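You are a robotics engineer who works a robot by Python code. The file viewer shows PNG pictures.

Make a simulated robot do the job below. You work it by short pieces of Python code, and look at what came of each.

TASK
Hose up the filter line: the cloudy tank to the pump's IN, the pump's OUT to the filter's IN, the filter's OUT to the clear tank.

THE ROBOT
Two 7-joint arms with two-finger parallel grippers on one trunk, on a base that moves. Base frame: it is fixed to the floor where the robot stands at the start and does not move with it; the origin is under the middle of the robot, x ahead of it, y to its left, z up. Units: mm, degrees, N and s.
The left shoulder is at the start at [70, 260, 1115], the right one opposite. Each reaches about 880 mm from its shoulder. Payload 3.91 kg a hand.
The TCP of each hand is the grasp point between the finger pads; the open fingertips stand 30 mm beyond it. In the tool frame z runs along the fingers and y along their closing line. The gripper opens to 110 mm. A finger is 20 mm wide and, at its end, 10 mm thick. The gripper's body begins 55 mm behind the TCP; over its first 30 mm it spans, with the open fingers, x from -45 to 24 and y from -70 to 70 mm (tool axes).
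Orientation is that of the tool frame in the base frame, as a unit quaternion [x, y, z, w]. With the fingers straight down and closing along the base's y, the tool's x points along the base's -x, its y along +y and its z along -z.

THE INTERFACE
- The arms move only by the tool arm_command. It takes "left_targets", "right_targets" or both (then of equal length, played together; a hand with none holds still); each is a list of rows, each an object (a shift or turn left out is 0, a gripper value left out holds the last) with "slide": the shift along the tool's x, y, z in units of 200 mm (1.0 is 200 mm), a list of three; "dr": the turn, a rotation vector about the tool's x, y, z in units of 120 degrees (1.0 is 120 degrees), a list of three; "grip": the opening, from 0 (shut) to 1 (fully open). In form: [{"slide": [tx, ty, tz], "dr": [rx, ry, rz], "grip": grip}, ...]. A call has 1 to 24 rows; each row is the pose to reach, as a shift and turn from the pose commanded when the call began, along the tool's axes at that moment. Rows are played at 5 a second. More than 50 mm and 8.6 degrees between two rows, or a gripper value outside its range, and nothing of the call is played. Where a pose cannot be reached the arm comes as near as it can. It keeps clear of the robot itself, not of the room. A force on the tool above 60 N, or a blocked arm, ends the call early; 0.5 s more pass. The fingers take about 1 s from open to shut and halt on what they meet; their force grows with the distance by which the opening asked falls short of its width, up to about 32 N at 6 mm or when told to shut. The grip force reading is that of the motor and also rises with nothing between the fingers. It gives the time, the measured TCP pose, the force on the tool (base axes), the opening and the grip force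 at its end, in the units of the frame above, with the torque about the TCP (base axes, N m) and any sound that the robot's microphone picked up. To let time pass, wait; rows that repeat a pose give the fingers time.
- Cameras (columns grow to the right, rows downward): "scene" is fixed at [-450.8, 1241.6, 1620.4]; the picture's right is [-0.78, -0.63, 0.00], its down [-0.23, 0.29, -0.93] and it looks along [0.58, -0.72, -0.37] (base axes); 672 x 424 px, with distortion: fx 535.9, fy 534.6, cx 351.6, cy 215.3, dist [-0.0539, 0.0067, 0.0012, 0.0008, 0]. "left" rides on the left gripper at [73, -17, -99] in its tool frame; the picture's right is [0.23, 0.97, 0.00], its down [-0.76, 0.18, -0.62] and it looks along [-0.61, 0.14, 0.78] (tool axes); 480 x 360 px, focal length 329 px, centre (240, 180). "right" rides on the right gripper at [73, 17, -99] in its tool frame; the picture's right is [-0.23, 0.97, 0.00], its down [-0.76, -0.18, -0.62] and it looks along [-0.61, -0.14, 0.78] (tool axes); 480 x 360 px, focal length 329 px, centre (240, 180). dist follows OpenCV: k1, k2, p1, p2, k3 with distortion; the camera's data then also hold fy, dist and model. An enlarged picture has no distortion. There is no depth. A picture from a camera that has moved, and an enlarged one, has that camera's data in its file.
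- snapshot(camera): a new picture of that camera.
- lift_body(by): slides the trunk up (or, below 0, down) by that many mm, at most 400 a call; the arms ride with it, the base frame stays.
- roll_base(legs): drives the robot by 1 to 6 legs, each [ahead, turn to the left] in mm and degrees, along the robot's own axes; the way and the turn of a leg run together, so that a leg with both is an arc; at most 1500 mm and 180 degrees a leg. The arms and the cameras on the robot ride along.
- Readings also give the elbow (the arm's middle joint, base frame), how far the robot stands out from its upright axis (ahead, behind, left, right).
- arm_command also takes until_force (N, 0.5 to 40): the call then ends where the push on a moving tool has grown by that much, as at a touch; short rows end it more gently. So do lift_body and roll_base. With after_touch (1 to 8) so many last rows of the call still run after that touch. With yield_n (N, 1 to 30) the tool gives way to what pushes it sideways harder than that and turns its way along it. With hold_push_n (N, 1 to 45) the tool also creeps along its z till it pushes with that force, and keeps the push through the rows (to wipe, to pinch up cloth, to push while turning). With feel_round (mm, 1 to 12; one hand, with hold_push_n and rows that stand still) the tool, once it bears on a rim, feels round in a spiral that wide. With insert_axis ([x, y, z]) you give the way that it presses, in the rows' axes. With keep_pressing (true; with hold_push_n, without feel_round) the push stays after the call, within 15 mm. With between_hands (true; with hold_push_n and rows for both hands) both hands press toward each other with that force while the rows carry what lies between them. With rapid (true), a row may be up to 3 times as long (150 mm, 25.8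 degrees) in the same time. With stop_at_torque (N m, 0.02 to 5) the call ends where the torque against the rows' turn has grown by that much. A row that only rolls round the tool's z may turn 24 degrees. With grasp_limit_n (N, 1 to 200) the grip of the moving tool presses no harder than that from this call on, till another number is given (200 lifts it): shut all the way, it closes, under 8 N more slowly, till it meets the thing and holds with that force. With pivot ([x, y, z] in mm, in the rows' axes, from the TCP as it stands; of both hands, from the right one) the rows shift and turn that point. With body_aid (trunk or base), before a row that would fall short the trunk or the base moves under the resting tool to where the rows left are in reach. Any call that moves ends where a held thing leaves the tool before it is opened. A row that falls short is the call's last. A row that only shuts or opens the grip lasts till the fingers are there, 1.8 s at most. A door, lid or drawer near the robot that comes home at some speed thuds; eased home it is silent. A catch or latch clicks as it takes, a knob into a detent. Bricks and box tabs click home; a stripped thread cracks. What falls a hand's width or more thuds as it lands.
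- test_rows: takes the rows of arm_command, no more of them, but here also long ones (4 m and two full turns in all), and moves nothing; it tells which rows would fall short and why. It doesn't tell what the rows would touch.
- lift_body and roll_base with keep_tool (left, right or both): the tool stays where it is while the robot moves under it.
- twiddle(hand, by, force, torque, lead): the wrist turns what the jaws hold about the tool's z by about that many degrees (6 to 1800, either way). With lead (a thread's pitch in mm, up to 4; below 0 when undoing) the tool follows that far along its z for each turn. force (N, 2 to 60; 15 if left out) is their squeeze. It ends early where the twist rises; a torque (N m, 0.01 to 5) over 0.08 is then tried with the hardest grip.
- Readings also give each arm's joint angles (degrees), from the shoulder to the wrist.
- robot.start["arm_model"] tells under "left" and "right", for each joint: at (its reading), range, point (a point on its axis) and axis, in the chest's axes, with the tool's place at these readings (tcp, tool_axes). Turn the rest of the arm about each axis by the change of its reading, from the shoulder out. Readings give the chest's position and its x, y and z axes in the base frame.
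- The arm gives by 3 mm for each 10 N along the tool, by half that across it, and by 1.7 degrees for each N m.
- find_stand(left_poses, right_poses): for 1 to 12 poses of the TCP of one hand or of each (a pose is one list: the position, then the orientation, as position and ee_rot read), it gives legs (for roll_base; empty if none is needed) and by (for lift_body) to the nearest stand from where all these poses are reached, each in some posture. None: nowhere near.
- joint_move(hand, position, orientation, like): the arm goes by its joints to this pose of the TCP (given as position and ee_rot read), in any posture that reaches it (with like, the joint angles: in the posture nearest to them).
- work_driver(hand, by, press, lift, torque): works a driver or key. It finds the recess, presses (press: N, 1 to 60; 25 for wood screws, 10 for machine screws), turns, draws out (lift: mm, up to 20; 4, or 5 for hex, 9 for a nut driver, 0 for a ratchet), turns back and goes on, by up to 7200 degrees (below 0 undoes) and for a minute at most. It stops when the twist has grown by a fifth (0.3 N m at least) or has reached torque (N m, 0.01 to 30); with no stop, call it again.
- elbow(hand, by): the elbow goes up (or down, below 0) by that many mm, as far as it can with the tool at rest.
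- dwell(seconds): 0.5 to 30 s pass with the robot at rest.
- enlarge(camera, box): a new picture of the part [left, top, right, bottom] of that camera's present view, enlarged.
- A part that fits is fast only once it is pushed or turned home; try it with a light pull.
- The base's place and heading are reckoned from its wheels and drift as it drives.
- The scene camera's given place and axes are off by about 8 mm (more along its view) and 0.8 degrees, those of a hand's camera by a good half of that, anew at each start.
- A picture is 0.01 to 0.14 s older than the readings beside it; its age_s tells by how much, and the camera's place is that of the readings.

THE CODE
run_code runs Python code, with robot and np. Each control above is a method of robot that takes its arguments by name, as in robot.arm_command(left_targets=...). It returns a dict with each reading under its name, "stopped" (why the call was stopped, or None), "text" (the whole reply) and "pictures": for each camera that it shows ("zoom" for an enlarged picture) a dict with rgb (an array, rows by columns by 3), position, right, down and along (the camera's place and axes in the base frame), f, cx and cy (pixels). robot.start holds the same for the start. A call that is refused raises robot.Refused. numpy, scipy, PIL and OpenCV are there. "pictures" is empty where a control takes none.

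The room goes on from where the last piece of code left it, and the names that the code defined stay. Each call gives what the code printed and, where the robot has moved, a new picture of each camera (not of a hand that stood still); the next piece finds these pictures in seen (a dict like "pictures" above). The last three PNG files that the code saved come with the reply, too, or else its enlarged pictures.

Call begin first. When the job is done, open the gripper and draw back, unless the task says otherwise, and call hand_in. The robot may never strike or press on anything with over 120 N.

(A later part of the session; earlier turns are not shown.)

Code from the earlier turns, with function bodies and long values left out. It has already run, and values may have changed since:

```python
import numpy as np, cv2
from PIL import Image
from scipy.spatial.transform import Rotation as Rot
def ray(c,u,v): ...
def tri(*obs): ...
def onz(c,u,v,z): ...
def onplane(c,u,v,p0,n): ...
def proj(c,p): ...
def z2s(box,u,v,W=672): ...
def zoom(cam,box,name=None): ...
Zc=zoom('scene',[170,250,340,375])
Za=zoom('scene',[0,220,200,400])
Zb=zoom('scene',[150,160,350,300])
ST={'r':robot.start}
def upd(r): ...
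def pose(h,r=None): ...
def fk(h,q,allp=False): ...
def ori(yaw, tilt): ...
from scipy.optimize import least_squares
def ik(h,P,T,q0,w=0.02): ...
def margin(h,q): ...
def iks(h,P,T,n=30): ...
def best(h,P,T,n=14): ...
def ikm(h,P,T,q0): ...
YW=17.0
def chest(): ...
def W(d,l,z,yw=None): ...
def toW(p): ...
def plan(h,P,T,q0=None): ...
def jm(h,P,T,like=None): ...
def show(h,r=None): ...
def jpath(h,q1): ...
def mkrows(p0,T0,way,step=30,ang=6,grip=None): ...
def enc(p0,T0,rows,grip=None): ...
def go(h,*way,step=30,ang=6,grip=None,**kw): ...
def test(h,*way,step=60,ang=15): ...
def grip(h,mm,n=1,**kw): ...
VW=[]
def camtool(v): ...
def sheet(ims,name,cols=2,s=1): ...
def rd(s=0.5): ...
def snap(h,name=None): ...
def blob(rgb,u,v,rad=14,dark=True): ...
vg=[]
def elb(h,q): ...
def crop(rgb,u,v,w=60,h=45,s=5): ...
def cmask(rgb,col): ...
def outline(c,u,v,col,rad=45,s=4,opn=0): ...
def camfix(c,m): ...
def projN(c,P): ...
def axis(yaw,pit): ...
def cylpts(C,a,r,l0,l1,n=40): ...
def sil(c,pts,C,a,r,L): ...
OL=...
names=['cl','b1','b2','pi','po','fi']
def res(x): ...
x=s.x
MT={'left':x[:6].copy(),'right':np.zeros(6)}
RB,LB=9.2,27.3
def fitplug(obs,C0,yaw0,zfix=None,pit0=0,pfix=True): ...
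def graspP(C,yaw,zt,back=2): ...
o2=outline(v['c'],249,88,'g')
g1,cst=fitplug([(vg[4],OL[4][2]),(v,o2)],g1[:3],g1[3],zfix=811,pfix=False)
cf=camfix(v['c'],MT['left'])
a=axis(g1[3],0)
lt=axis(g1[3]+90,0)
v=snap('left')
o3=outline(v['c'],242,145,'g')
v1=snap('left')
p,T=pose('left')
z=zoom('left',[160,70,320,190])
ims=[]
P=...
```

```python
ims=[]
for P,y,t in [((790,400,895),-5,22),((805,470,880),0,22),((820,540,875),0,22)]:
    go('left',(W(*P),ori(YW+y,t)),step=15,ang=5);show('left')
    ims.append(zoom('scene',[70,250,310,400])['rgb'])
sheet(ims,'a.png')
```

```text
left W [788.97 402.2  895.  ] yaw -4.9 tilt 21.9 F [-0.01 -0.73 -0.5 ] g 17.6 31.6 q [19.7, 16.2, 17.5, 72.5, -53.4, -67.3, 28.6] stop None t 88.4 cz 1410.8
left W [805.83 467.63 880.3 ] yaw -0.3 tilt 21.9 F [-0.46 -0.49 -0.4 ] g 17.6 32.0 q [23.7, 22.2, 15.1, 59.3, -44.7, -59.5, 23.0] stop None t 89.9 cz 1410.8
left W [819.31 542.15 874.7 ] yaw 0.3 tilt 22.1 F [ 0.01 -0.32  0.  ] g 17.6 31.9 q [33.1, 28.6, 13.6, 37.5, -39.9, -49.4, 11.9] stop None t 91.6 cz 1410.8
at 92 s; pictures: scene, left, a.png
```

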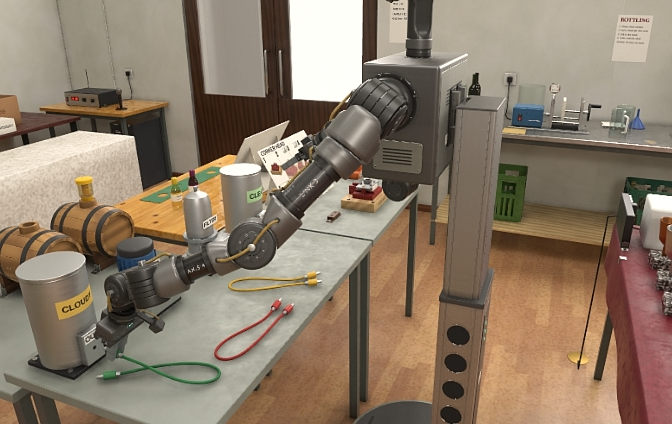

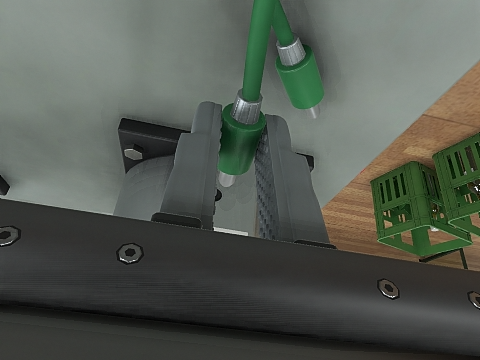

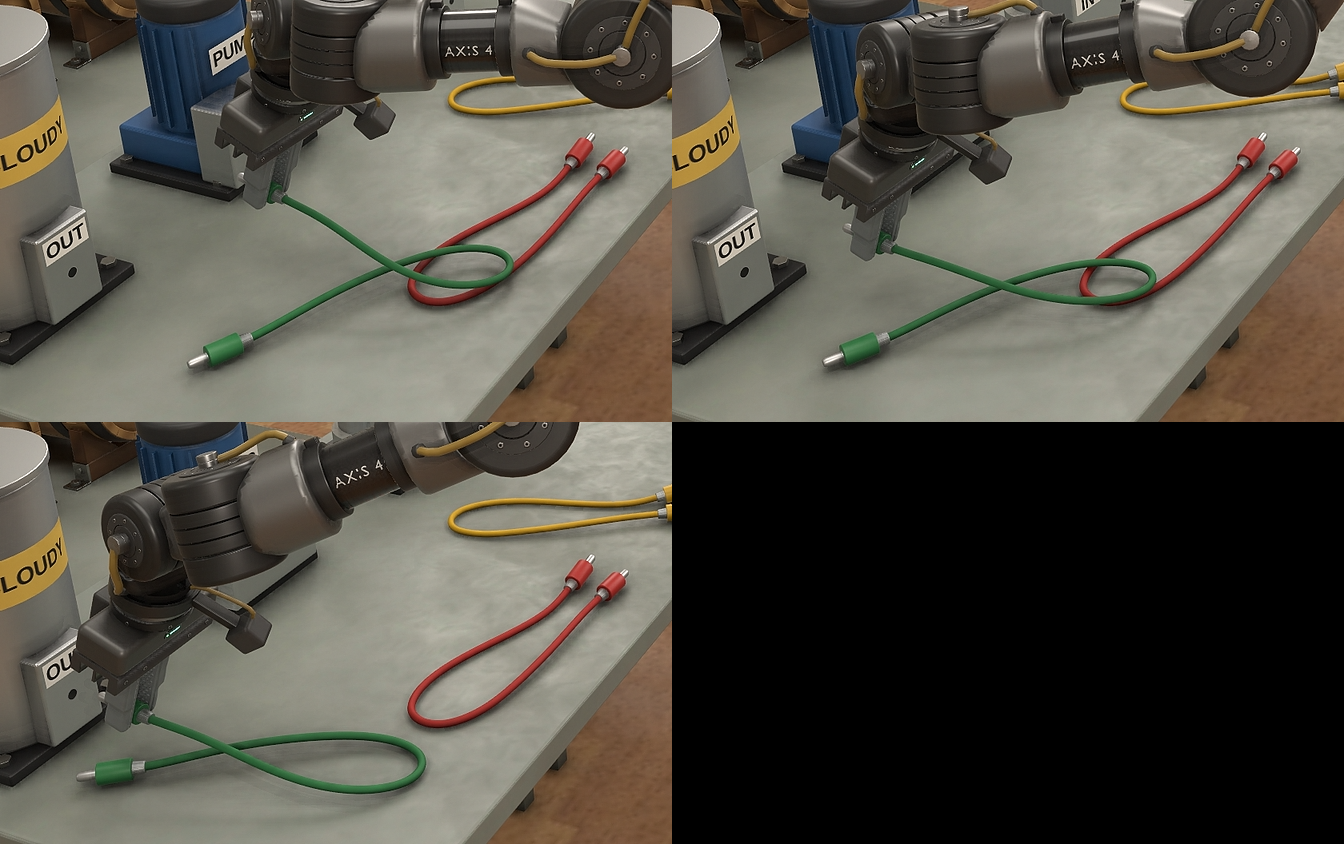

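```python
v=snap('left');cf=camfix(v['c'],MT['left'])
print(toW(onz(cf,301,84,810)),toW(onz(cf,315,116,810)),toW(onz(cf,283,35,808)))
print('table edge',toW(onz(cf,478,93,800)),toW(onz(cf,315,175,800)))
r=upd(robot.lift_body(by=-125,keep_tool='left'));show('left');show('right');print(toW(r['right_elbow']),toW(r['left_elbow']))
print(test('left',(W(820,640,875),ori(YW,22)),(W(820,640,838),ori(YW,22))))
```

```text
[832.91 570.41 810.  ] [853.6 587.2 810. ] [809.45 552.49 808.  ]
table edge [819.58 666.97 800.  ] [929.88 620.68 800.  ]
left W [820.85 541.36 875.4 ] yaw 0.3 tilt 22.1 F [-0.34 -0.42 -0.6 ] g 17.4 32.3 q [35.7, 27.4, 29.3, 57.1, -68.9, -72.5, 31.7] stop None t 94.1 cz 1286.1
right W [ 757.41 -300.58  986.4 ] yaw -0.1 tilt 54.9 F [-0.07  0.44  1.1 ] g 109.7 0.1 q [11.4, 9.5, 11.7, 126.1, -67.7, -74.1, 65.1] stop None t 94.1 cz 1286.1
[ 393.12 -345.64  927.1 ] [ 504.37  432.43 1034.7 ]
every row is in reach
at 94 s; pictures: scene, right
```

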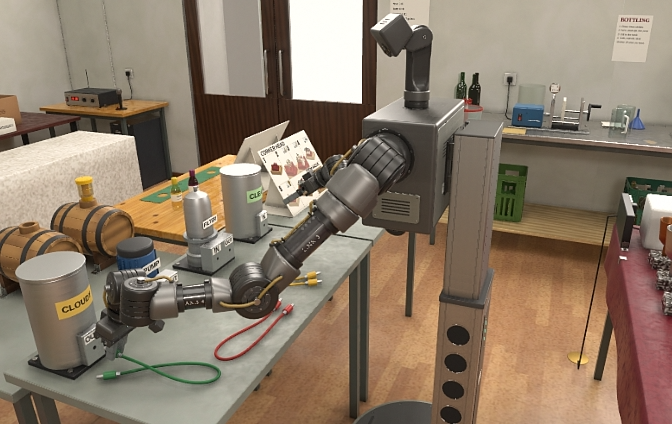

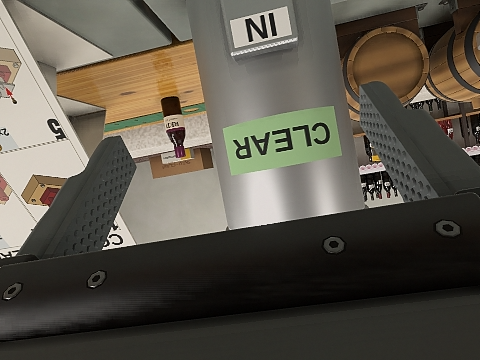

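```python
go('left',(W(815,630,875),ori(YW,22)),step=12);show('left')
z=zoom('scene',[50,290,250,415],'a.png')
```

```text
left W [814.42 629.81 873.5 ] yaw -0.2 tilt 22.1 F [-0.12 -0.07  0.  ] g 17.4 31.6 q [41.0, 37.5, 24.0, 38.9, -56.9, -62.2, 15.2] stop None t 96.1 cz 1285.3
at 96 s; pictures: scene, left, a.png
```

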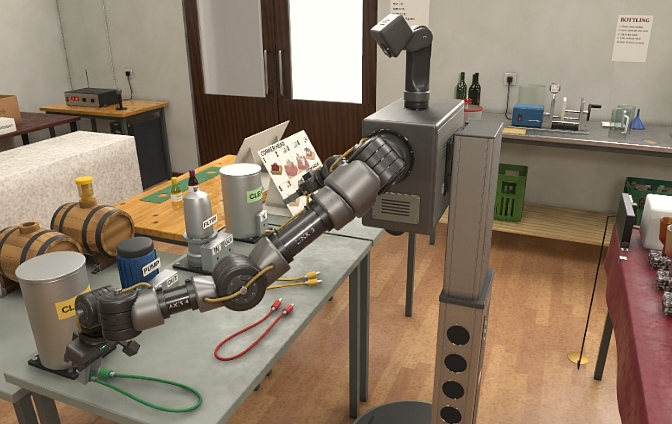

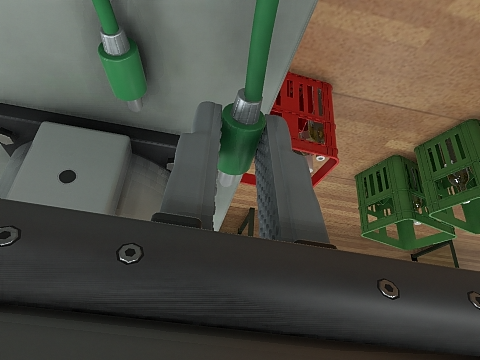

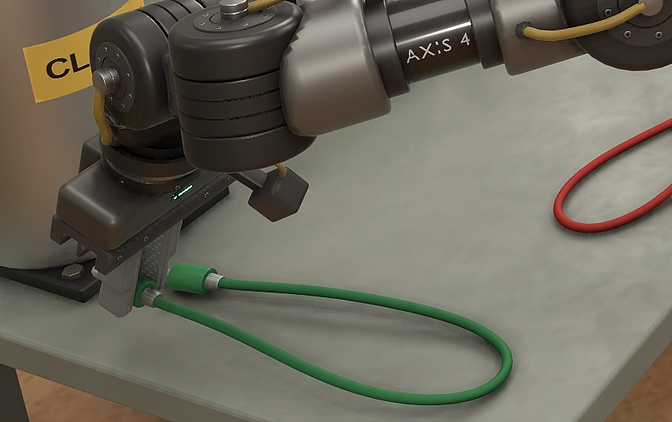

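```python
v=snap('left');cf=camfix(v['c'],MT['left'])
print(toW(onz(cf,124,73,810)),toW(onz(cf,137,110,810)),toW(onz(cf,110,33,808)))
go('left',(W(818,620,836),ori(YW,22)),step=8,until_force=6);show('left')
go('left',(W(815,540,836),ori(YW-5,22)),step=8,until_force=6);show('left');v1=snap('left')
go('left',(W(815,460,836),ori(YW-12,22)),step=8,until_force=6);show('left')
z=zoom('scene',[70,270,270,395],'a.png')
```

```text
[842.39 570.24 810.  ] [870.36 575.19 810.  ] [820.83 565.41 808.  ]
left W [817.83 621.44 837.6 ] yaw -0.0 tilt 22.0 F [ 0.14 -0.57 -1.3 ] g 17.4 32.1 q [40.6, 36.3, 20.8, 33.9, -49.5, -57.0, 10.0] stop None t 98.0 cz 1285.3
left W [815.15 537.77 836.1 ] yaw -4.6 tilt 21.9 F [ 0.08 -0.76 -0.5 ] g 17.4 31.9 q [33.2, 29.0, 24.0, 52.8, -62.5, -64.6, 23.9] stop None t 101.7 cz 1285.3
left W [815.72 460.63 835.3 ] yaw -12.1 tilt 21.9 F [-0.18 -0.57 -0.3 ] g 17.4 32.0 q [31.1, 22.4, 24.3, 62.5, -72.6, -69.2, 30.4] stop None t 105.3 cz 1285.3
at 105 s; pictures: scene, left, a.png
```

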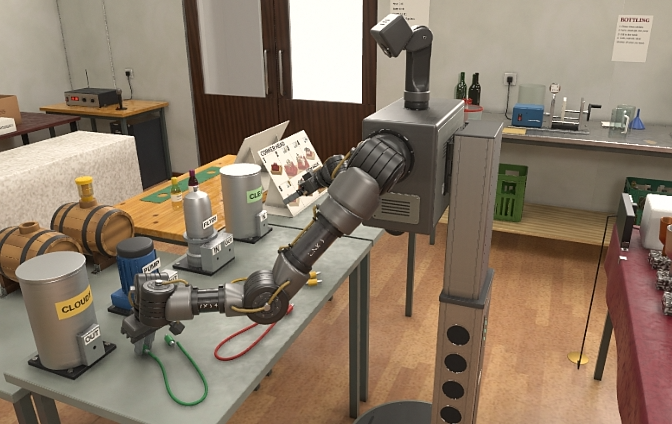

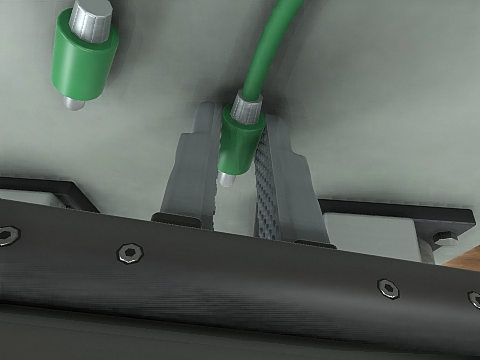

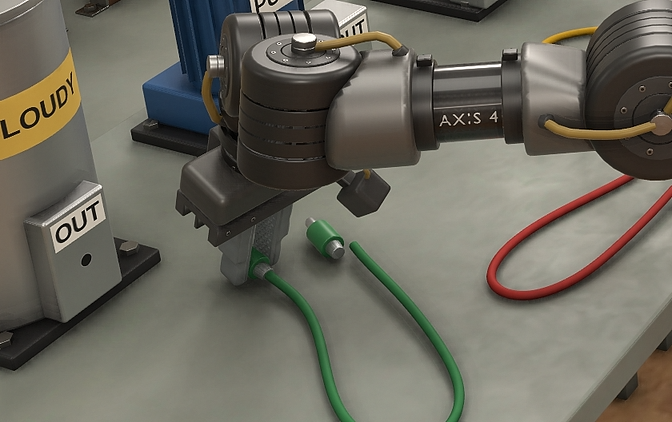

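```python
print(ST['r']['text'])
r=rd(1.5);print(r['text'])
z=zoom('scene',[135,315,215,365],'a.png');v2=snap('left')
sheet([v1['c']['rgb'],v2['c']['rgb']],'b.png')
```

```text
t: 105.3
left_position: [645.4, 679.0, 835.3]
left_ee_rot: [-0.042, 0.981, 0.008, 0.19]
left_ft_force: [0.0, -0.6, -0.3]
left_wrist_torque: [0.03, -0.03, 0.05]
left_grip_width: 17.4
left_gripper_force: 32.0
left_joint angles: [31.1, 22.4, 24.3, 62.5, -72.6, -69.2, 30.4]
left_elbow: [349.1, 522.7, 1005.0]
right_position: [812.3, -66.2, 986.1]
right_ee_rot: [-0.131, 0.878, 0.069, 0.456]
right_ft_force: [0.0, 0.4, -1.1]
right_wrist_torque: [-0.02, -0.02, -0.01]
right_grip_width: 109.7
right_gripper_force: 0.1
right_joint angles: [11.9, 9.4, 12.1, 126.2, -70.5, -74.2, 67.3]
right_elbow: [481.1, -215.7, 925.1]
left joints allow a turn about the tool's z of: [250.0, -360.0]
trunk travel left (down, up): [-796.0, 144.0]
robot x, y, heading: [208.9, 47.5, 17.1]
stands out: [622.0, 284.0, 599.0, 411.0]
chest position: [215.3, 47.8, 1285.3]
chest axes: [[0.9553, 0.2958, -0.0002], [-0.2958, 0.9553, -0.0001], [0.0001, 0.0002, 1.0]]
t: 107.9
left_position: [645.4, 679.1, 835.3]
left_ee_rot: [-0.042, 0.981, 0.008, 0.189]
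left_ft_force: [0.2, -0.8, -0.6]
left_mean force: [-0.07, 0.0, -0.14]
left_wrist_torque: [0.01, 0.04, -0.03]
left_grip_width: 17.4
left_gripper_force: 32.2
left_joint angles: [31.1, 22.4, 24.3, 62.5, -72.6, -69.2, 30.4]
left_elbow: [349.1, 522.7, 1005.0]
right_position: [812.3, -66.2, 986.1]
right_ee_rot: [-0.131, 0.878, 0.069, 0.456]
right_ft_force: [0.3, 0.2, -0.5]
right_mean force: [0.01, -0.05, 0.28]
right_wrist_torque: [-0.01, -0.04, 0.03]
right_grip_width: 109.7
right_gripper_force: 0.0
right_joint angles: [11.9, 9.4, 12.1, 126.2, -70.5, -74.2, 67.3]
right_elbow: [481.1, -215.7, 925.1]
trunk travel left (down, up): [-796.0, 144.0]
robot x, y, heading: [208.9, 47.5, 17.1]
stands out: [622.0, 284.0, 599.0, 411.0]
chest position: [215.3, 47.8, 1285.3]
chest axes: [[0.9553, 0.2958, -0.0002], [-0.2958, 0.9553, -0.0001], [0.0001, 0.0002, 1.0]]
at 108 s; pictures: scene, a.png, b.png
```

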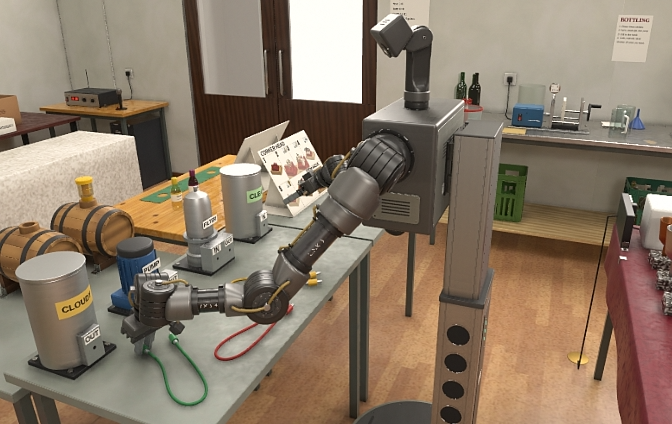

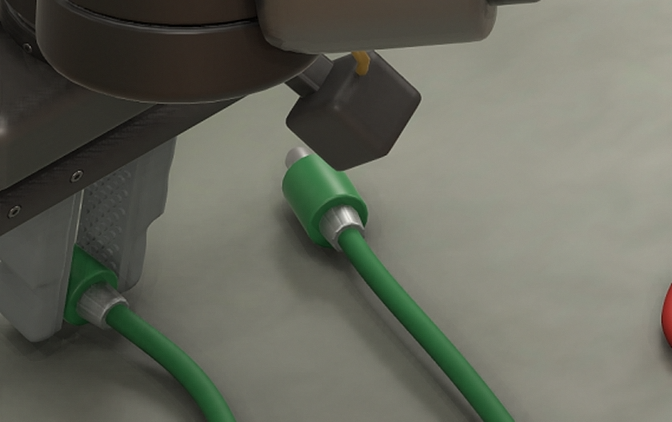

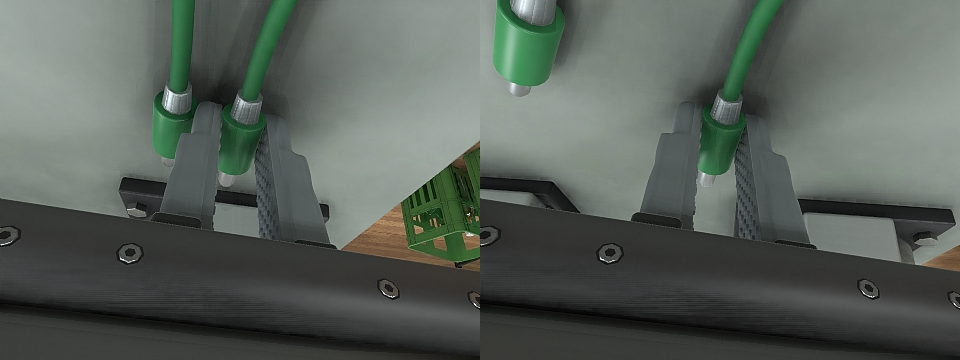

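```python
go('left',(W(815,480,872),ori(YW-5,22)),(W(835,540,874),ori(YW,22)),step=8,ang=3);rd(1);show('left')
z=zoom('scene',[70,290,250,415],'a.png')
zs=zoom('scene',[75,325,155,375],'b.png');zh=zoom('left',[180,90,320,195],'c.png')
```

```text
left W [834.86 538.96 873.4 ] yaw -0.3 tilt 22.1 F [0.35 0.1  0.1 ] g 17.4 32.6 q [37.2, 27.3, 27.3, 54.7, -63.4, -71.8, 27.1] stop None t 112.2 cz 1285.8
at 112 s; pictures: scene, left, a.png, b.png, c.png
```

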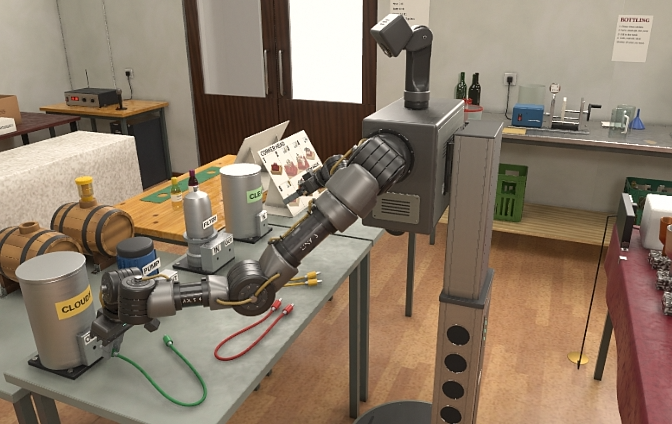

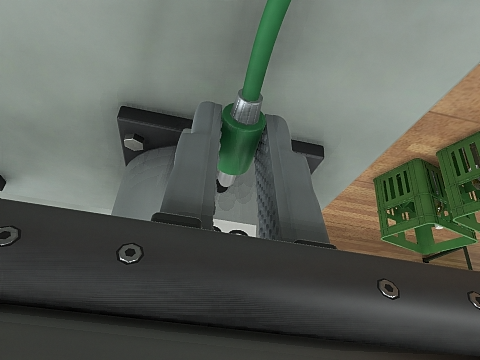

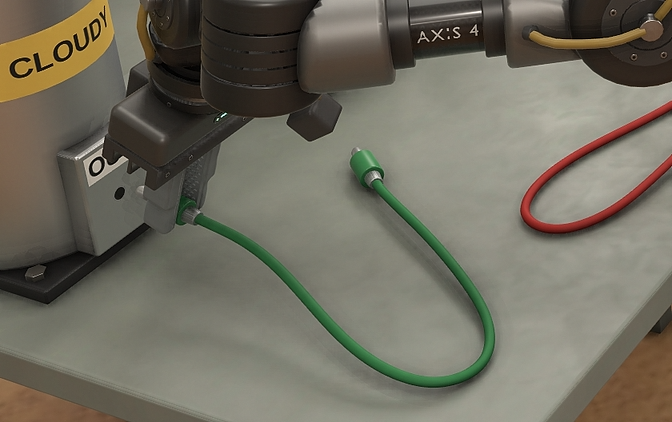

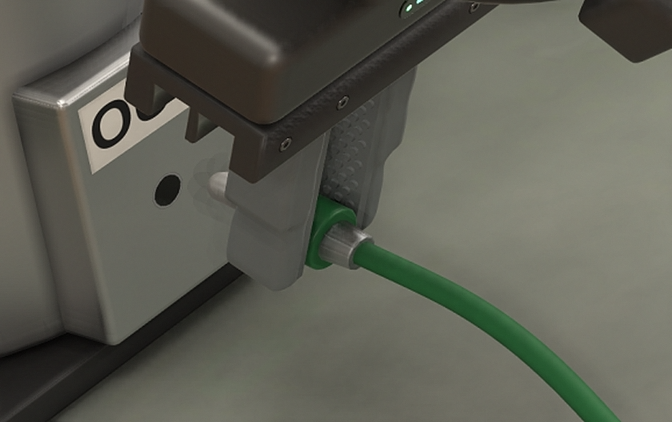

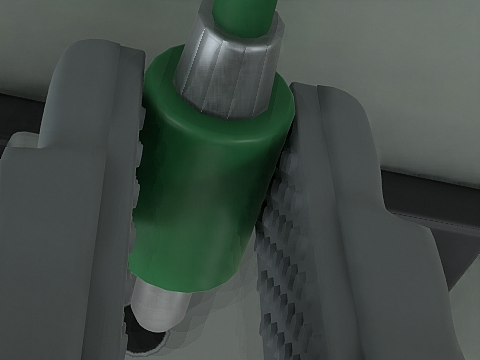

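```python
PT={n:x[6+3*i:9+3*i].copy() for i,n in enumerate(names)}
so=[(Za,'cl',234,295),(Za,'pi',384,187),(Za,'po',421,161),(Zb,'fi',240,297),(Za,'b2',177,349),(Za,'b1',264,285)]
sob=[]
for Z,n,u,v_ in so:
    b=blob(Z['rgb'],u,v_,rad=9) if n[0]!='b' else None
    uv=b[:2] if b is not None else np.array([u,v_]);sob.append((Z,PT[n],uv))
sob.append((Zc,x[24:27],np.array([175,279])))
def f(m): return np.r_[m[:3]/10,m[3:]/0.8,np.concatenate([(projN(camfix(Z,m),P)[0]-uv)/1.0 for Z,P,uv in sob])]
s=least_squares(f,np.zeros(6));MT['scene']=s.x;print(s.x,s.fun[6:])
cs=camfix(zs,MT['scene']);ch=camfix(zh,MT['left'])
print('hole in scene',projN(cs,PT['cl']),'hand',projN(ch,PT['cl']))
rear,e1=tri((cs,333,232),(ch,219,92));tip,e2=tri((cs,216,184),(ch,156,315))
print(toW(rear),e1,toW(tip),e2);d=toW(tip-rear);print(np.linalg.norm(d),np.degrees(np.arctan2(d[1],d[0])),np.degrees(np.arcsin(d[2]/np.linalg.norm(d))))
def draw(c,C,a,col=(255,255,0)):
    im=c['rgb'].copy()
    for r_,l in ((RB,-LB/2),(RB,LB/2),(4,LB/2+11),(4,LB/2),(2,LB/2+14),(5.7,-LB/2-10)):
        p=projN(c,cylpts(C,a,r_,l,l)[:40]);cv2.polylines(im,[np.round((p-.5)*8).astype(np.int32)],True,col,1,cv2.LINE_AA,3)
    return im
a=(tip-rear)/np.linalg.norm(tip-rear);C=rear+a*LB/2
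Image.fromarray(draw(cs,C,a)).save('a.png');Image.fromarray(draw(ch,C,a)).resize((960,720)).save('b.png')
p,T=pose('left');print('in tool',T.T@(C-p),T.T@a)
```

```text
[ 2.39  8.26 10.86  0.16  0.83  0.69] [-0.07 -0.13 -0.63  0.78 -0.72  0.36  0.36 -0.85  0.79 -0.58  0.14 -0.4  -0.03  0.78]
hole in scene [[167.76 189.24]] hand [[133.93 334.22]]
[833.15 539.76 851.24] [0.8, 0.8] [875.26 540.4  858.3 ] [0.1, 0.1]
42.708639193621224 0.8601156646429986 9.516546823171067
in tool [-3.39  1.14 22.86] [-0.98  0.02  0.22]
at 112 s; pictures: a.png, b.png
```

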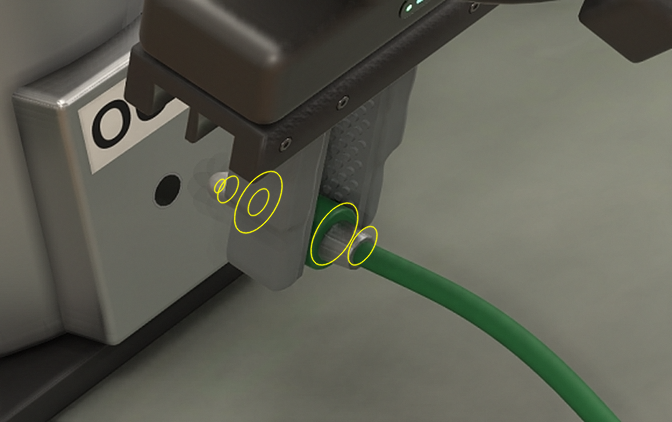

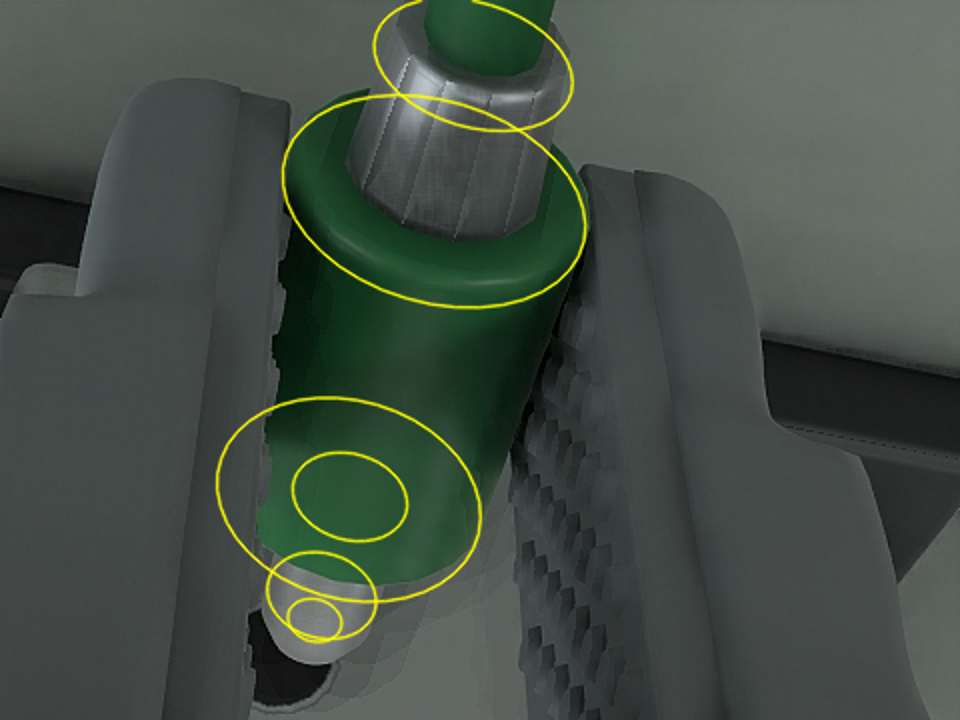

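```python
LB=26.2;LP=16.3
def draw(c,C,a,col=(255,255,0),extra=()):
    im=c['rgb'].copy()
    for r_,l in ((RB,-LB/2),(RB,LB/2),(4,LB/2+LP-4),(2,LB/2+LP-.5),(5.7,-LB/2-12)):
        p=projN(c,cylpts(C,a,r_,l,l)[:40]);cv2.polylines(im,[np.round((p-.5)*8).astype(np.int32)],True,col,1,cv2.LINE_AA,3)
    for H in extra:
        p=projN(c,cylpts(H,axis(YW,0),4.3,0,0)[:40]);cv2.polylines(im,[np.round((p-.5)*8).astype(np.int32)],True,(0,255,255),1,cv2.LINE_AA,3)
    return im
def toolcam(c,h):
    # tool pose implied by the camera's given place
    Rc=np.array([c['right'],c['down'],c['along']]).T;T=Rc@CT[h][1].T;return c['position']-T@CT[h][0],T
ct=[camtool(v) for v in VW if v['h']=='left']
CT={'left':(np.mean([a for a,b in ct],0),Rot.from_matrix(np.array([b for a,b in ct])).mean().as_matrix())};print(CT,np.std([a for a,b in ct],0))
p,T=pose('left')
HOLD={'tip':T.T@(tip-p),'a':T.T@(tip-rear)/np.linalg.norm(tip-rear)};print(HOLD)
HOLD['a'][1]=0.005
def plugpose(tipP,yaw=None,pit=0):
    yaw=YW if yaw is None else yaw
    a=HOLD['a'];tl=np.degrees(np.arctan2(a[2],-a[0]))+pit;T=ori(yaw-np.degrees(np.arcsin(a[1])),tl)
    return tipP-T@HOLD['tip'],T
N=axis(YW,0)
P,T=plugpose(PT['cl']-6*N);print(toW(P))
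go('left',(P,T),step=5,ang=2,until_force=5);rd();show('left')
zs=zoom('scene',[70,322,150,372]);zh=zoom('left',[180,100,300,190])
p,T=pose('left');a=T@HOLD['a'];C=p+T@HOLD['tip']-a*(LP+LB/2)
Image.fromarray(draw(camfix(zs,MT['scene']),C,a,extra=[PT['cl']])).save('a.png');Image.fromarray(draw(camfix(zh,MT['left']),C,a,extra=[PT['cl']])).resize((960,720)).save('b.png')
```

```text
{'left': (array([ 72.54, -16.68, -98.26]), array([[ 0.23, -0.76, -0.61],
       [ 0.97,  0.18,  0.14],
       [-0.  , -0.62,  0.78]]))} [1.2  1.23 0.8 ]
{'tip': array([-31.75,   1.69,  29.19]), 'a': array([-0.98,  0.02,  0.22])}
[852.86 538.03 872.35]
left W [853.1  539.13 872.6 ] yaw -0.1 tilt 12.6 F [0.24 0.45 0.6 ] g 17.4 31.7 q [46.6, 28.8, 18.5, 39.6, -54.6, -75.8, 21.4] stop None t 114.3 cz 1285.8
at 114 s; pictures: scene, left, a.png, b.png
```

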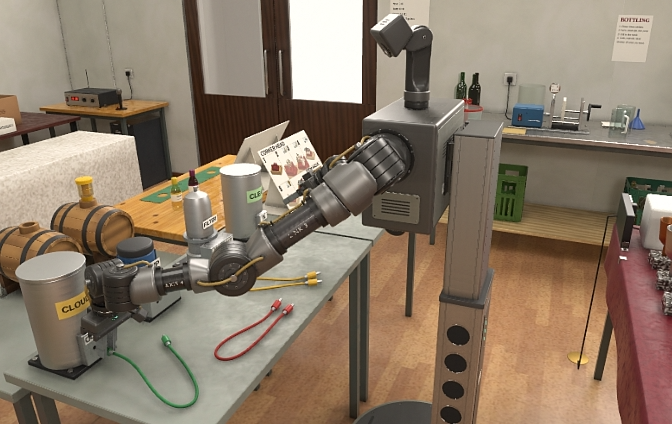

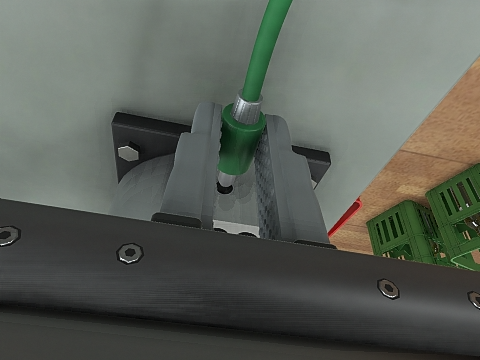

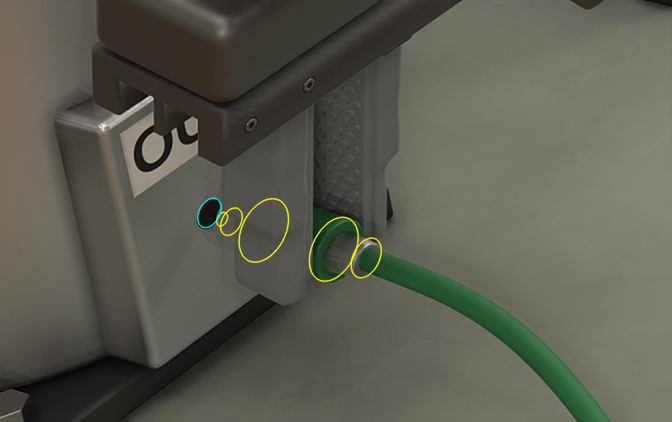

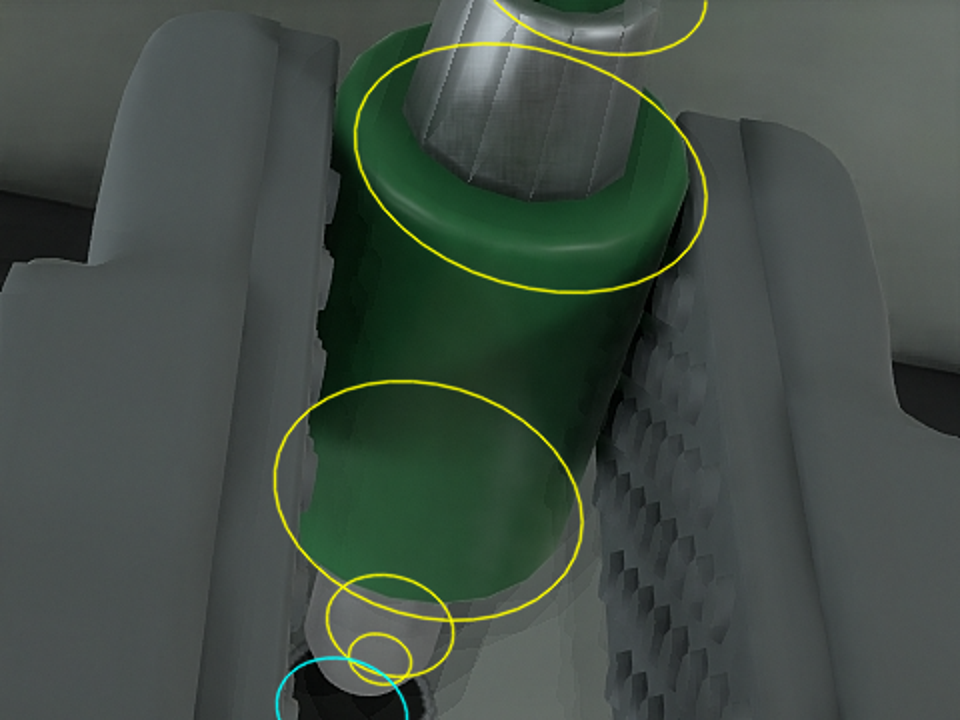

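```python
p0,T0=pose('left')
def push(h,d,f,step=2):
    r=upd(robot.arm_command(**{h+'_targets':[dict(slide=[float(x) for x in pose(h)[1].T@N*s/200]) for s in np.linspace(0,d,int(np.ceil(abs(d)/step))+1)[1:]]},until_force=f))
    show(h)
    for l in r['text'].split('\n'):
        if any(k in l.lower() for k in ('sound','click','heard','micro')):print(l)
    return r
r=push('left',12,8);print(toW(pose('left')[0]-p0));print(r['text'])
zs=zoom('scene',[70,322,150,372],'a.png');zh=zoom('left',[170,110,300,207],'b.png')
```

```text
left W [863.27 537.49 872.6 ] yaw -0.1 tilt 12.1 F [-3.33  1.75 -2.4 ] g 17.4 32.1 q [49.2, 28.9, 15.3, 35.3, -49.8, -73.9, 18.1] stop None t 115.9 cz 1285.7
[10.16 -1.64  0.  ]
t: 115.9
left_position: [668.4, 766.4, 872.6]
left_ee_rot: [-0.146, 0.984, 0.018, 0.104]
left_ft_force: [-3.7, 0.7, -2.4]
left_wrist_torque: [0.0, 0.14, 0.07]
left_grip_width: 17.4
left_gripper_force: 32.1
left_joint angles: [49.2, 28.9, 15.3, 35.3, -49.8, -73.9, 18.1]
left_elbow: [402.5, 577.8, 1094.9]
right_position: [812.9, -64.0, 985.7]
right_ee_rot: [-0.131, 0.877, 0.068, 0.456]
right_ft_force: [-0.2, 0.0, 0.1]
right_wrist_torque: [0.0, 0.0, 0.02]
right_grip_width: 109.7
right_gripper_force: 0.0
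right_joint angles: [11.6, 9.5, 11.9, 126.1, -68.8, -74.1, 65.9]
right_elbow: [479.1, -214.7, 928.0]
left joints allow a turn about the tool's z of: [220.0, -280.0]
trunk travel left (down, up): [-796.0, 144.0]
robot x, y, heading: [208.9, 47.4, 17.1]
stands out: [678.0, 284.0, 627.0, 410.0]
chest position: [215.1, 48.2, 1285.7]
chest axes: [[0.9552, 0.2961, -0.0002], [-0.2961, 0.9552, -0.0005], [0.0, 0.0005, 1.0]]
at 116 s; pictures: scene, left, a.png, b.png
```

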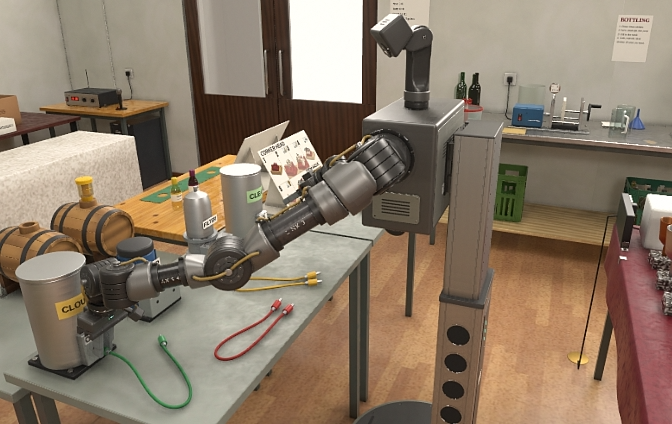

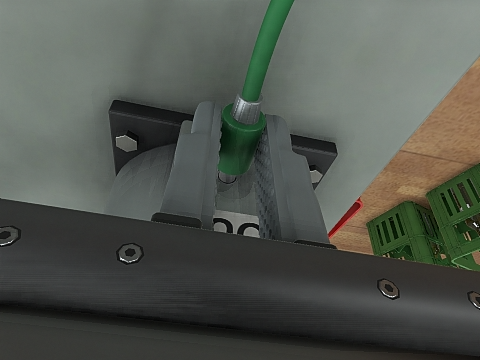

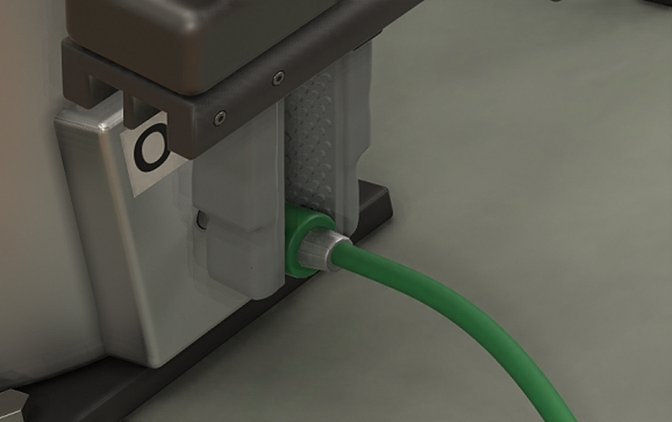

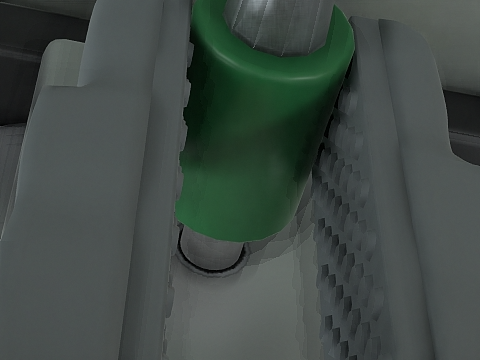

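```python
def nudge(h,dW,**kw):
    return upd(robot.arm_command(**{h+'_targets':[dict(slide=[float(x) for x in pose(h)[1].T@W(*dW)/200])]},**kw))
nudge('left',(0,0.4,-0.9));rd();show('left');print(toW(ST['r']['left_mean force']))
r=push('left',16,15,1.5);print(toW(pose('left')[0]-p0));print(r['text'])
rd();print(toW(ST['r']['left_mean force']))
zs=zoom('scene',[70,322,150,372],'a.png');zh=zoom('left',[170,90,310,195],'b.png')
```

```text
left W [863.61 537.59 872.5 ] yaw -0.1 tilt 12.3 F [-3.46  0.64 -3.  ] g 17.4 32.0 q [49.2, 29.0, 15.2, 35.1, -49.6, -73.7, 17.9] stop None t 118.3 cz 1285.8
[-3.35  1.15 -2.35]
left W [874.82 539.71 872.4 ] yaw -0.3 tilt 11.8 F [-12.86  -2.03   0.1 ] g 17.4 32.1 q [53.1, 29.0, 11.6, 28.3, -43.0, -71.1, 12.5] stop None t 120.8 cz 1286.8
heard: snap
[21.72  0.58 -0.2 ]
t: 120.8
left_position: [678.8, 771.9, 872.4]
left_ee_rot: [-0.144, 0.984, 0.017, 0.101]
left_ft_force: [-11.7, -5.7, 0.1]
left_wrist_torque: [-0.14, 0.26, -0.05]
left_grip_width: 17.4
left_gripper_force: 32.1
left_joint angles: [53.1, 29.0, 11.6, 28.3, -43.0, -71.1, 12.5]
left_elbow: [416.7, 580.6, 1112.2]
right_position: [810.8, -65.5, 986.6]
right_ee_rot: [-0.131, 0.877, 0.069, 0.456]
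right_ft_force: [0.0, 0.0, 0.1]
right_wrist_torque: [0.0, -0.03, -0.01]
right_grip_width: 109.7
right_gripper_force: 0.1
right_joint angles: [11.6, 9.5, 11.9, 126.1, -68.8, -74.1, 65.9]
right_elbow: [479.1, -214.7, 928.0]
left joints allow a turn about the tool's z of: [190.0, -260.0]
trunk travel left (down, up): [-796.0, 144.0]
robot x, y, heading: [208.9, 47.4, 17.1]
stands out: [690.0, 284.0, 617.0, 410.0]
chest position: [213.0, 45.7, 1286.8]
chest axes: [[0.9552, 0.296, 0.0017], [-0.296, 0.9552, 0.0], [-0.0016, -0.0005, 1.0]]
heard: snap
[-13.61  -0.95  -0.96]
at 122 s; pictures: scene, left, a.png, b.png
```

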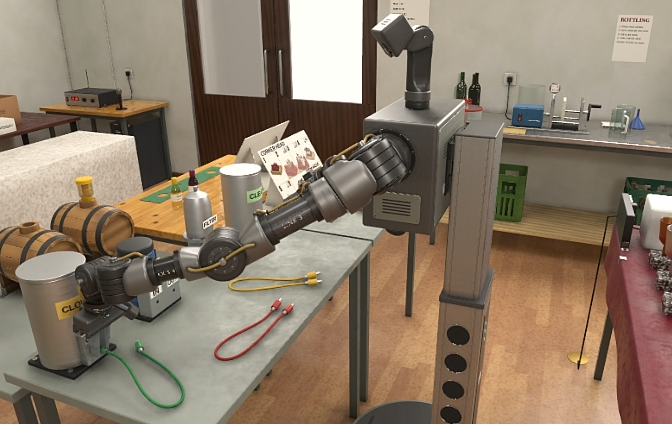

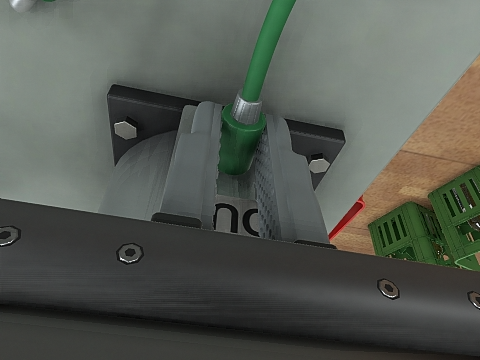

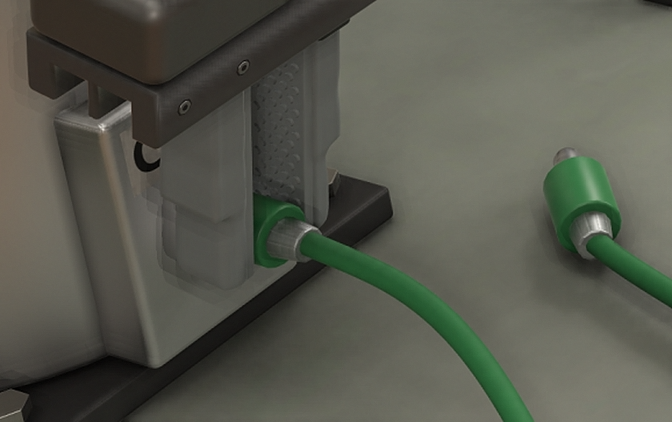

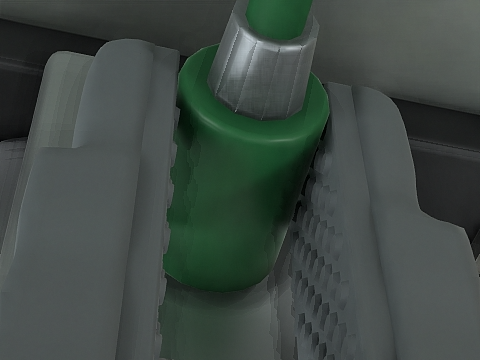

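```python
def mf(h):
    rd(0.5);return toW(ST['r'][h+'_mean force'])
def pulltest(h,lim=3.0):
    f=mf(h)
    for i in range(10):
        d=1.5 if f[0]<-6 else 0.8
        r=nudge(h,(-d,0,0));f=mf(h);print(toW(pose(h)[0]),f,[l for l in r['text'].split('\n') if 'heard' in l])
        if f[0]>lim:return True
        if i>=3 and abs(f[0])<0.7 and abs(fp)<0.7:return False
        fp=f[0]
    return False
ok=pulltest('left');print(ok)
zh=zoom('left',[170,90,310,195],'b.png')
```

```text
[874.82 539.71 872.4 ] [-11.04  -0.35  -1.29] []
[874.73 539.74 872.3 ] [-7.98 -1.18 -1.4 ] []
[874.6  539.67 872.1 ] [-4.05  0.28 -0.64] []
[874.53 539.8  872.2 ] [-2.63 -1.17 -1.81] []
[874.51 539.7  872.1 ] [-0.14 -0.27 -1.97] []
[874.38 539.64 872.  ] [ 2.59  0.39 -2.  ] []
[874.28 539.66 872.  ] [ 5.08  0.16 -2.65] []
True
at 129 s; pictures: scene, b.png
```

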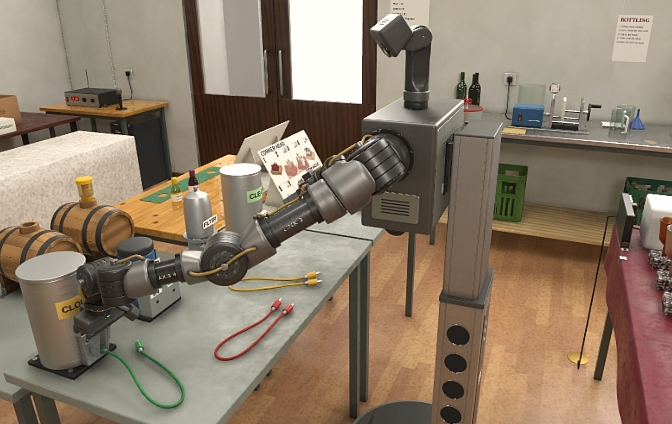

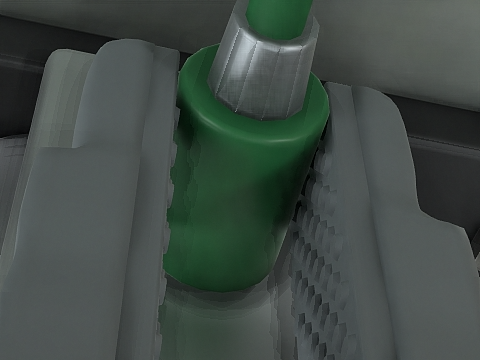

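```python
def release(h):
    nudge(h,(1.6,0,0));grip(h,42,2);p,T=pose(h)
    go(h,(p+W(-14,0,12),T),(p+W(-35,0,50),T),step=8);show(h)
release('left')
go('left',(W(805,490,915),ori(YW,8)),step=15,grip=70/110);rd(1);show('left');va=snap('left')
z=zoom('scene',[60,300,220,415],'a.png')
```

```text
left W [839.14 538.28 922.1 ] yaw -0.1 tilt 12.7 F [ 0.22  0.04 -0.2 ] g 41.4 0.2 q [48.5, 26.8, 30.8, 46.2, -71.3, -89.2, 30.9] stop None t 132.3 cz 1285.5
left W [803.97 491.31 914.6 ] yaw -0.0 tilt 8.1 F [ 0.34  0.42 -0.1 ] g 69.7 0.0 q [74.2, 51.3, -82.5, 64.2, -73.2, -8.4, 100.4] stop None t 137.2 cz 1285.3
at 137 s; pictures: scene, left, a.png
```

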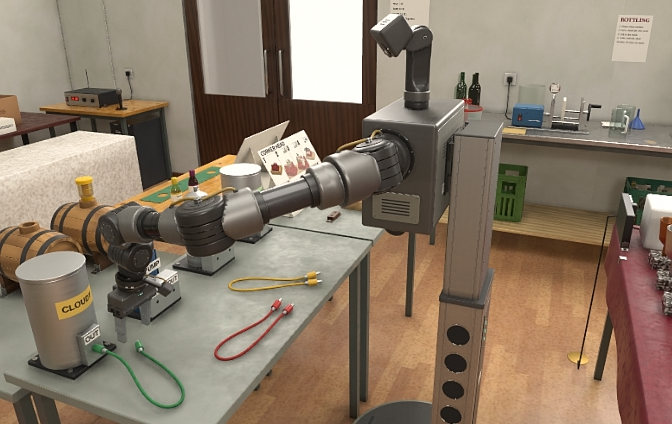

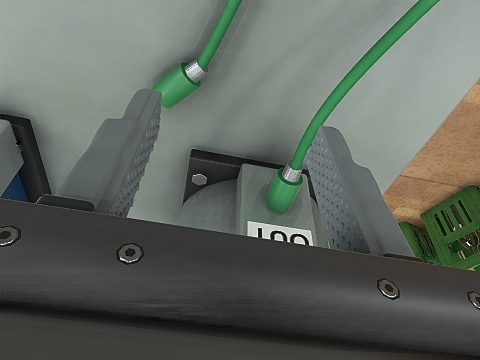

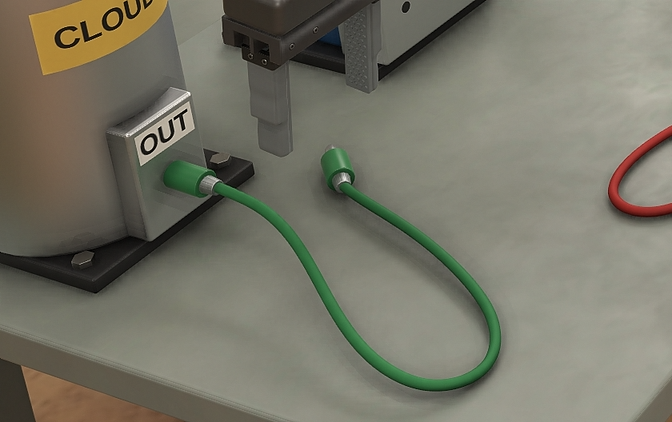

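```python
def vw(c,h): return dict(c=c,h=h)
zs=zoom('scene',[115,325,165,365]);uv=proj(camfix(zs,MT['scene']),onz(camfix(z,MT['scene']),338,165,811));print(uv)
os_=outline(zs,uv[0],uv[1],'g',rad=120,s=1,opn=5)
C0=onz(camfix(va['c'],MT['left']),175,87,811);print(toW(C0))
g,cst=fitplug([(vw(zs,'scene'),os_)],C0,YW-35,zfix=811,pit0=6);print(toW(g[:3]),g[3]-YW,g[4],cst)
TILT=27
P,T=graspP(g[:3],g[3],832)
print(test('left',(P+[0,0,45],T),(P,T)))
go('left',(P+[0,0,45],T),grip=42/110);rd();show('left');vb=snap('left')
zh=zoom('left',[150,0,350,150],'a.png')
```

```text
[329.69 215.88]
[842.82 452.77 811.  ]
[840.24 455.71 810.96] -39.178814366846666 5.797785470812142 2.795780780065574
every row is in reach
left W [832.1  463.26 877.2 ] yaw -39.2 tilt 27.1 F [-0.05 -0.51 -0.4 ] g 41.7 0.0 q [67.3, 54.4, -85.2, 63.4, -48.9, 9.2, 59.0] stop None t 139.7 cz 1285.3
at 140 s; pictures: scene, left, a.png
```

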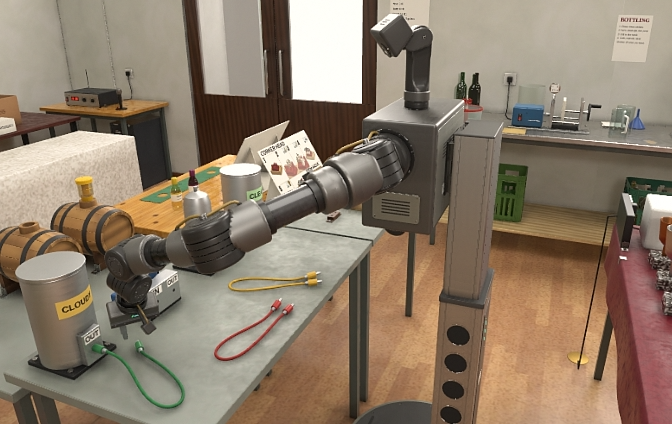

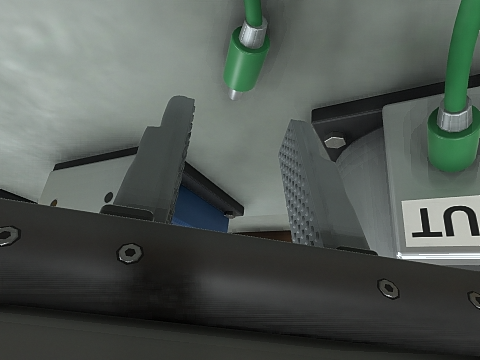

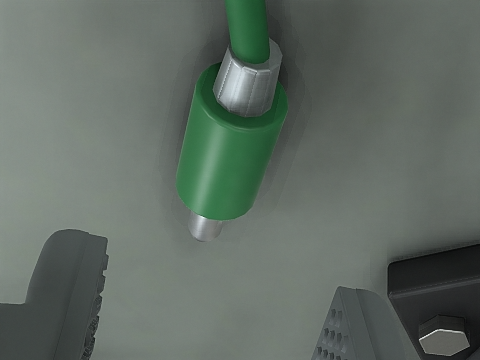

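```python
zs=zoom('scene',[115,325,165,365]);os_=outline(zs,uv[0],uv[1],'g',rad=120,s=1,opn=5)
oh=outline(zh,228,160,'g',rad=130,s=1,opn=5)
g,cst=fitplug([(vw(zs,'scene'),os_),(vw(zh,'left'),oh)],g[:3],g[3],zfix=811,pit0=3,pfix=False);print(toW(g[:3]),g[3]-YW,g[4],cst)
g_,cst=fitplug([(vw(zh,'left'),oh)],g[:3],g[3],zfix=811,pit0=3,pfix=False);print(toW(g_[:3]),g_[3]-YW,g_[4],cst)
P,T=graspP(g_[:3],g[3]+5,832)
go('left',(P+[0,0,25],T));show('left')
go('left',(P+[0,0,8],T),(P+[0,0,-5],T),step=2,until_force=3);show('left')
z=zoom('scene',[70,300,190,375],'a.png')
```

```text
[842.02 454.57 810.72] -39.09298673539696 0.42186789971707056 6.922337216879257
[842.36 454.46 811.01] -38.9165034033184 0.6923822901292895 0.4582319649030487
left W [831.72 462.02 857.4 ] yaw -34.1 tilt 26.8 F [ 0.29 -1.45 -0.4 ] g 41.7 0.0 q [64.1, 53.9, -83.8, 64.1, -45.9, 5.1, 63.4] stop None t 140.4 cz 1285.4
STOP stopped in row 16 (left hand): the force on the tool changed by as much as was asked; the commanded pose now lies on the row's line, as far along as the tool got
left W [831.28 459.54 832.  ] yaw -34.2 tilt 26.9 F [-0.54  0.27  2.1 ] g 41.7 0.1 q [61.5, 51.7, -83.9, 60.2, -43.3, 6.1, 61.7] stop stopped in row 16 (left hand): the force on the tool changed by as much as was asked; the commanded pose now lies on the row's line, as far along as the tool got t 144.3 cz 1285.3
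at 144 s; pictures: scene, left, a.png
```

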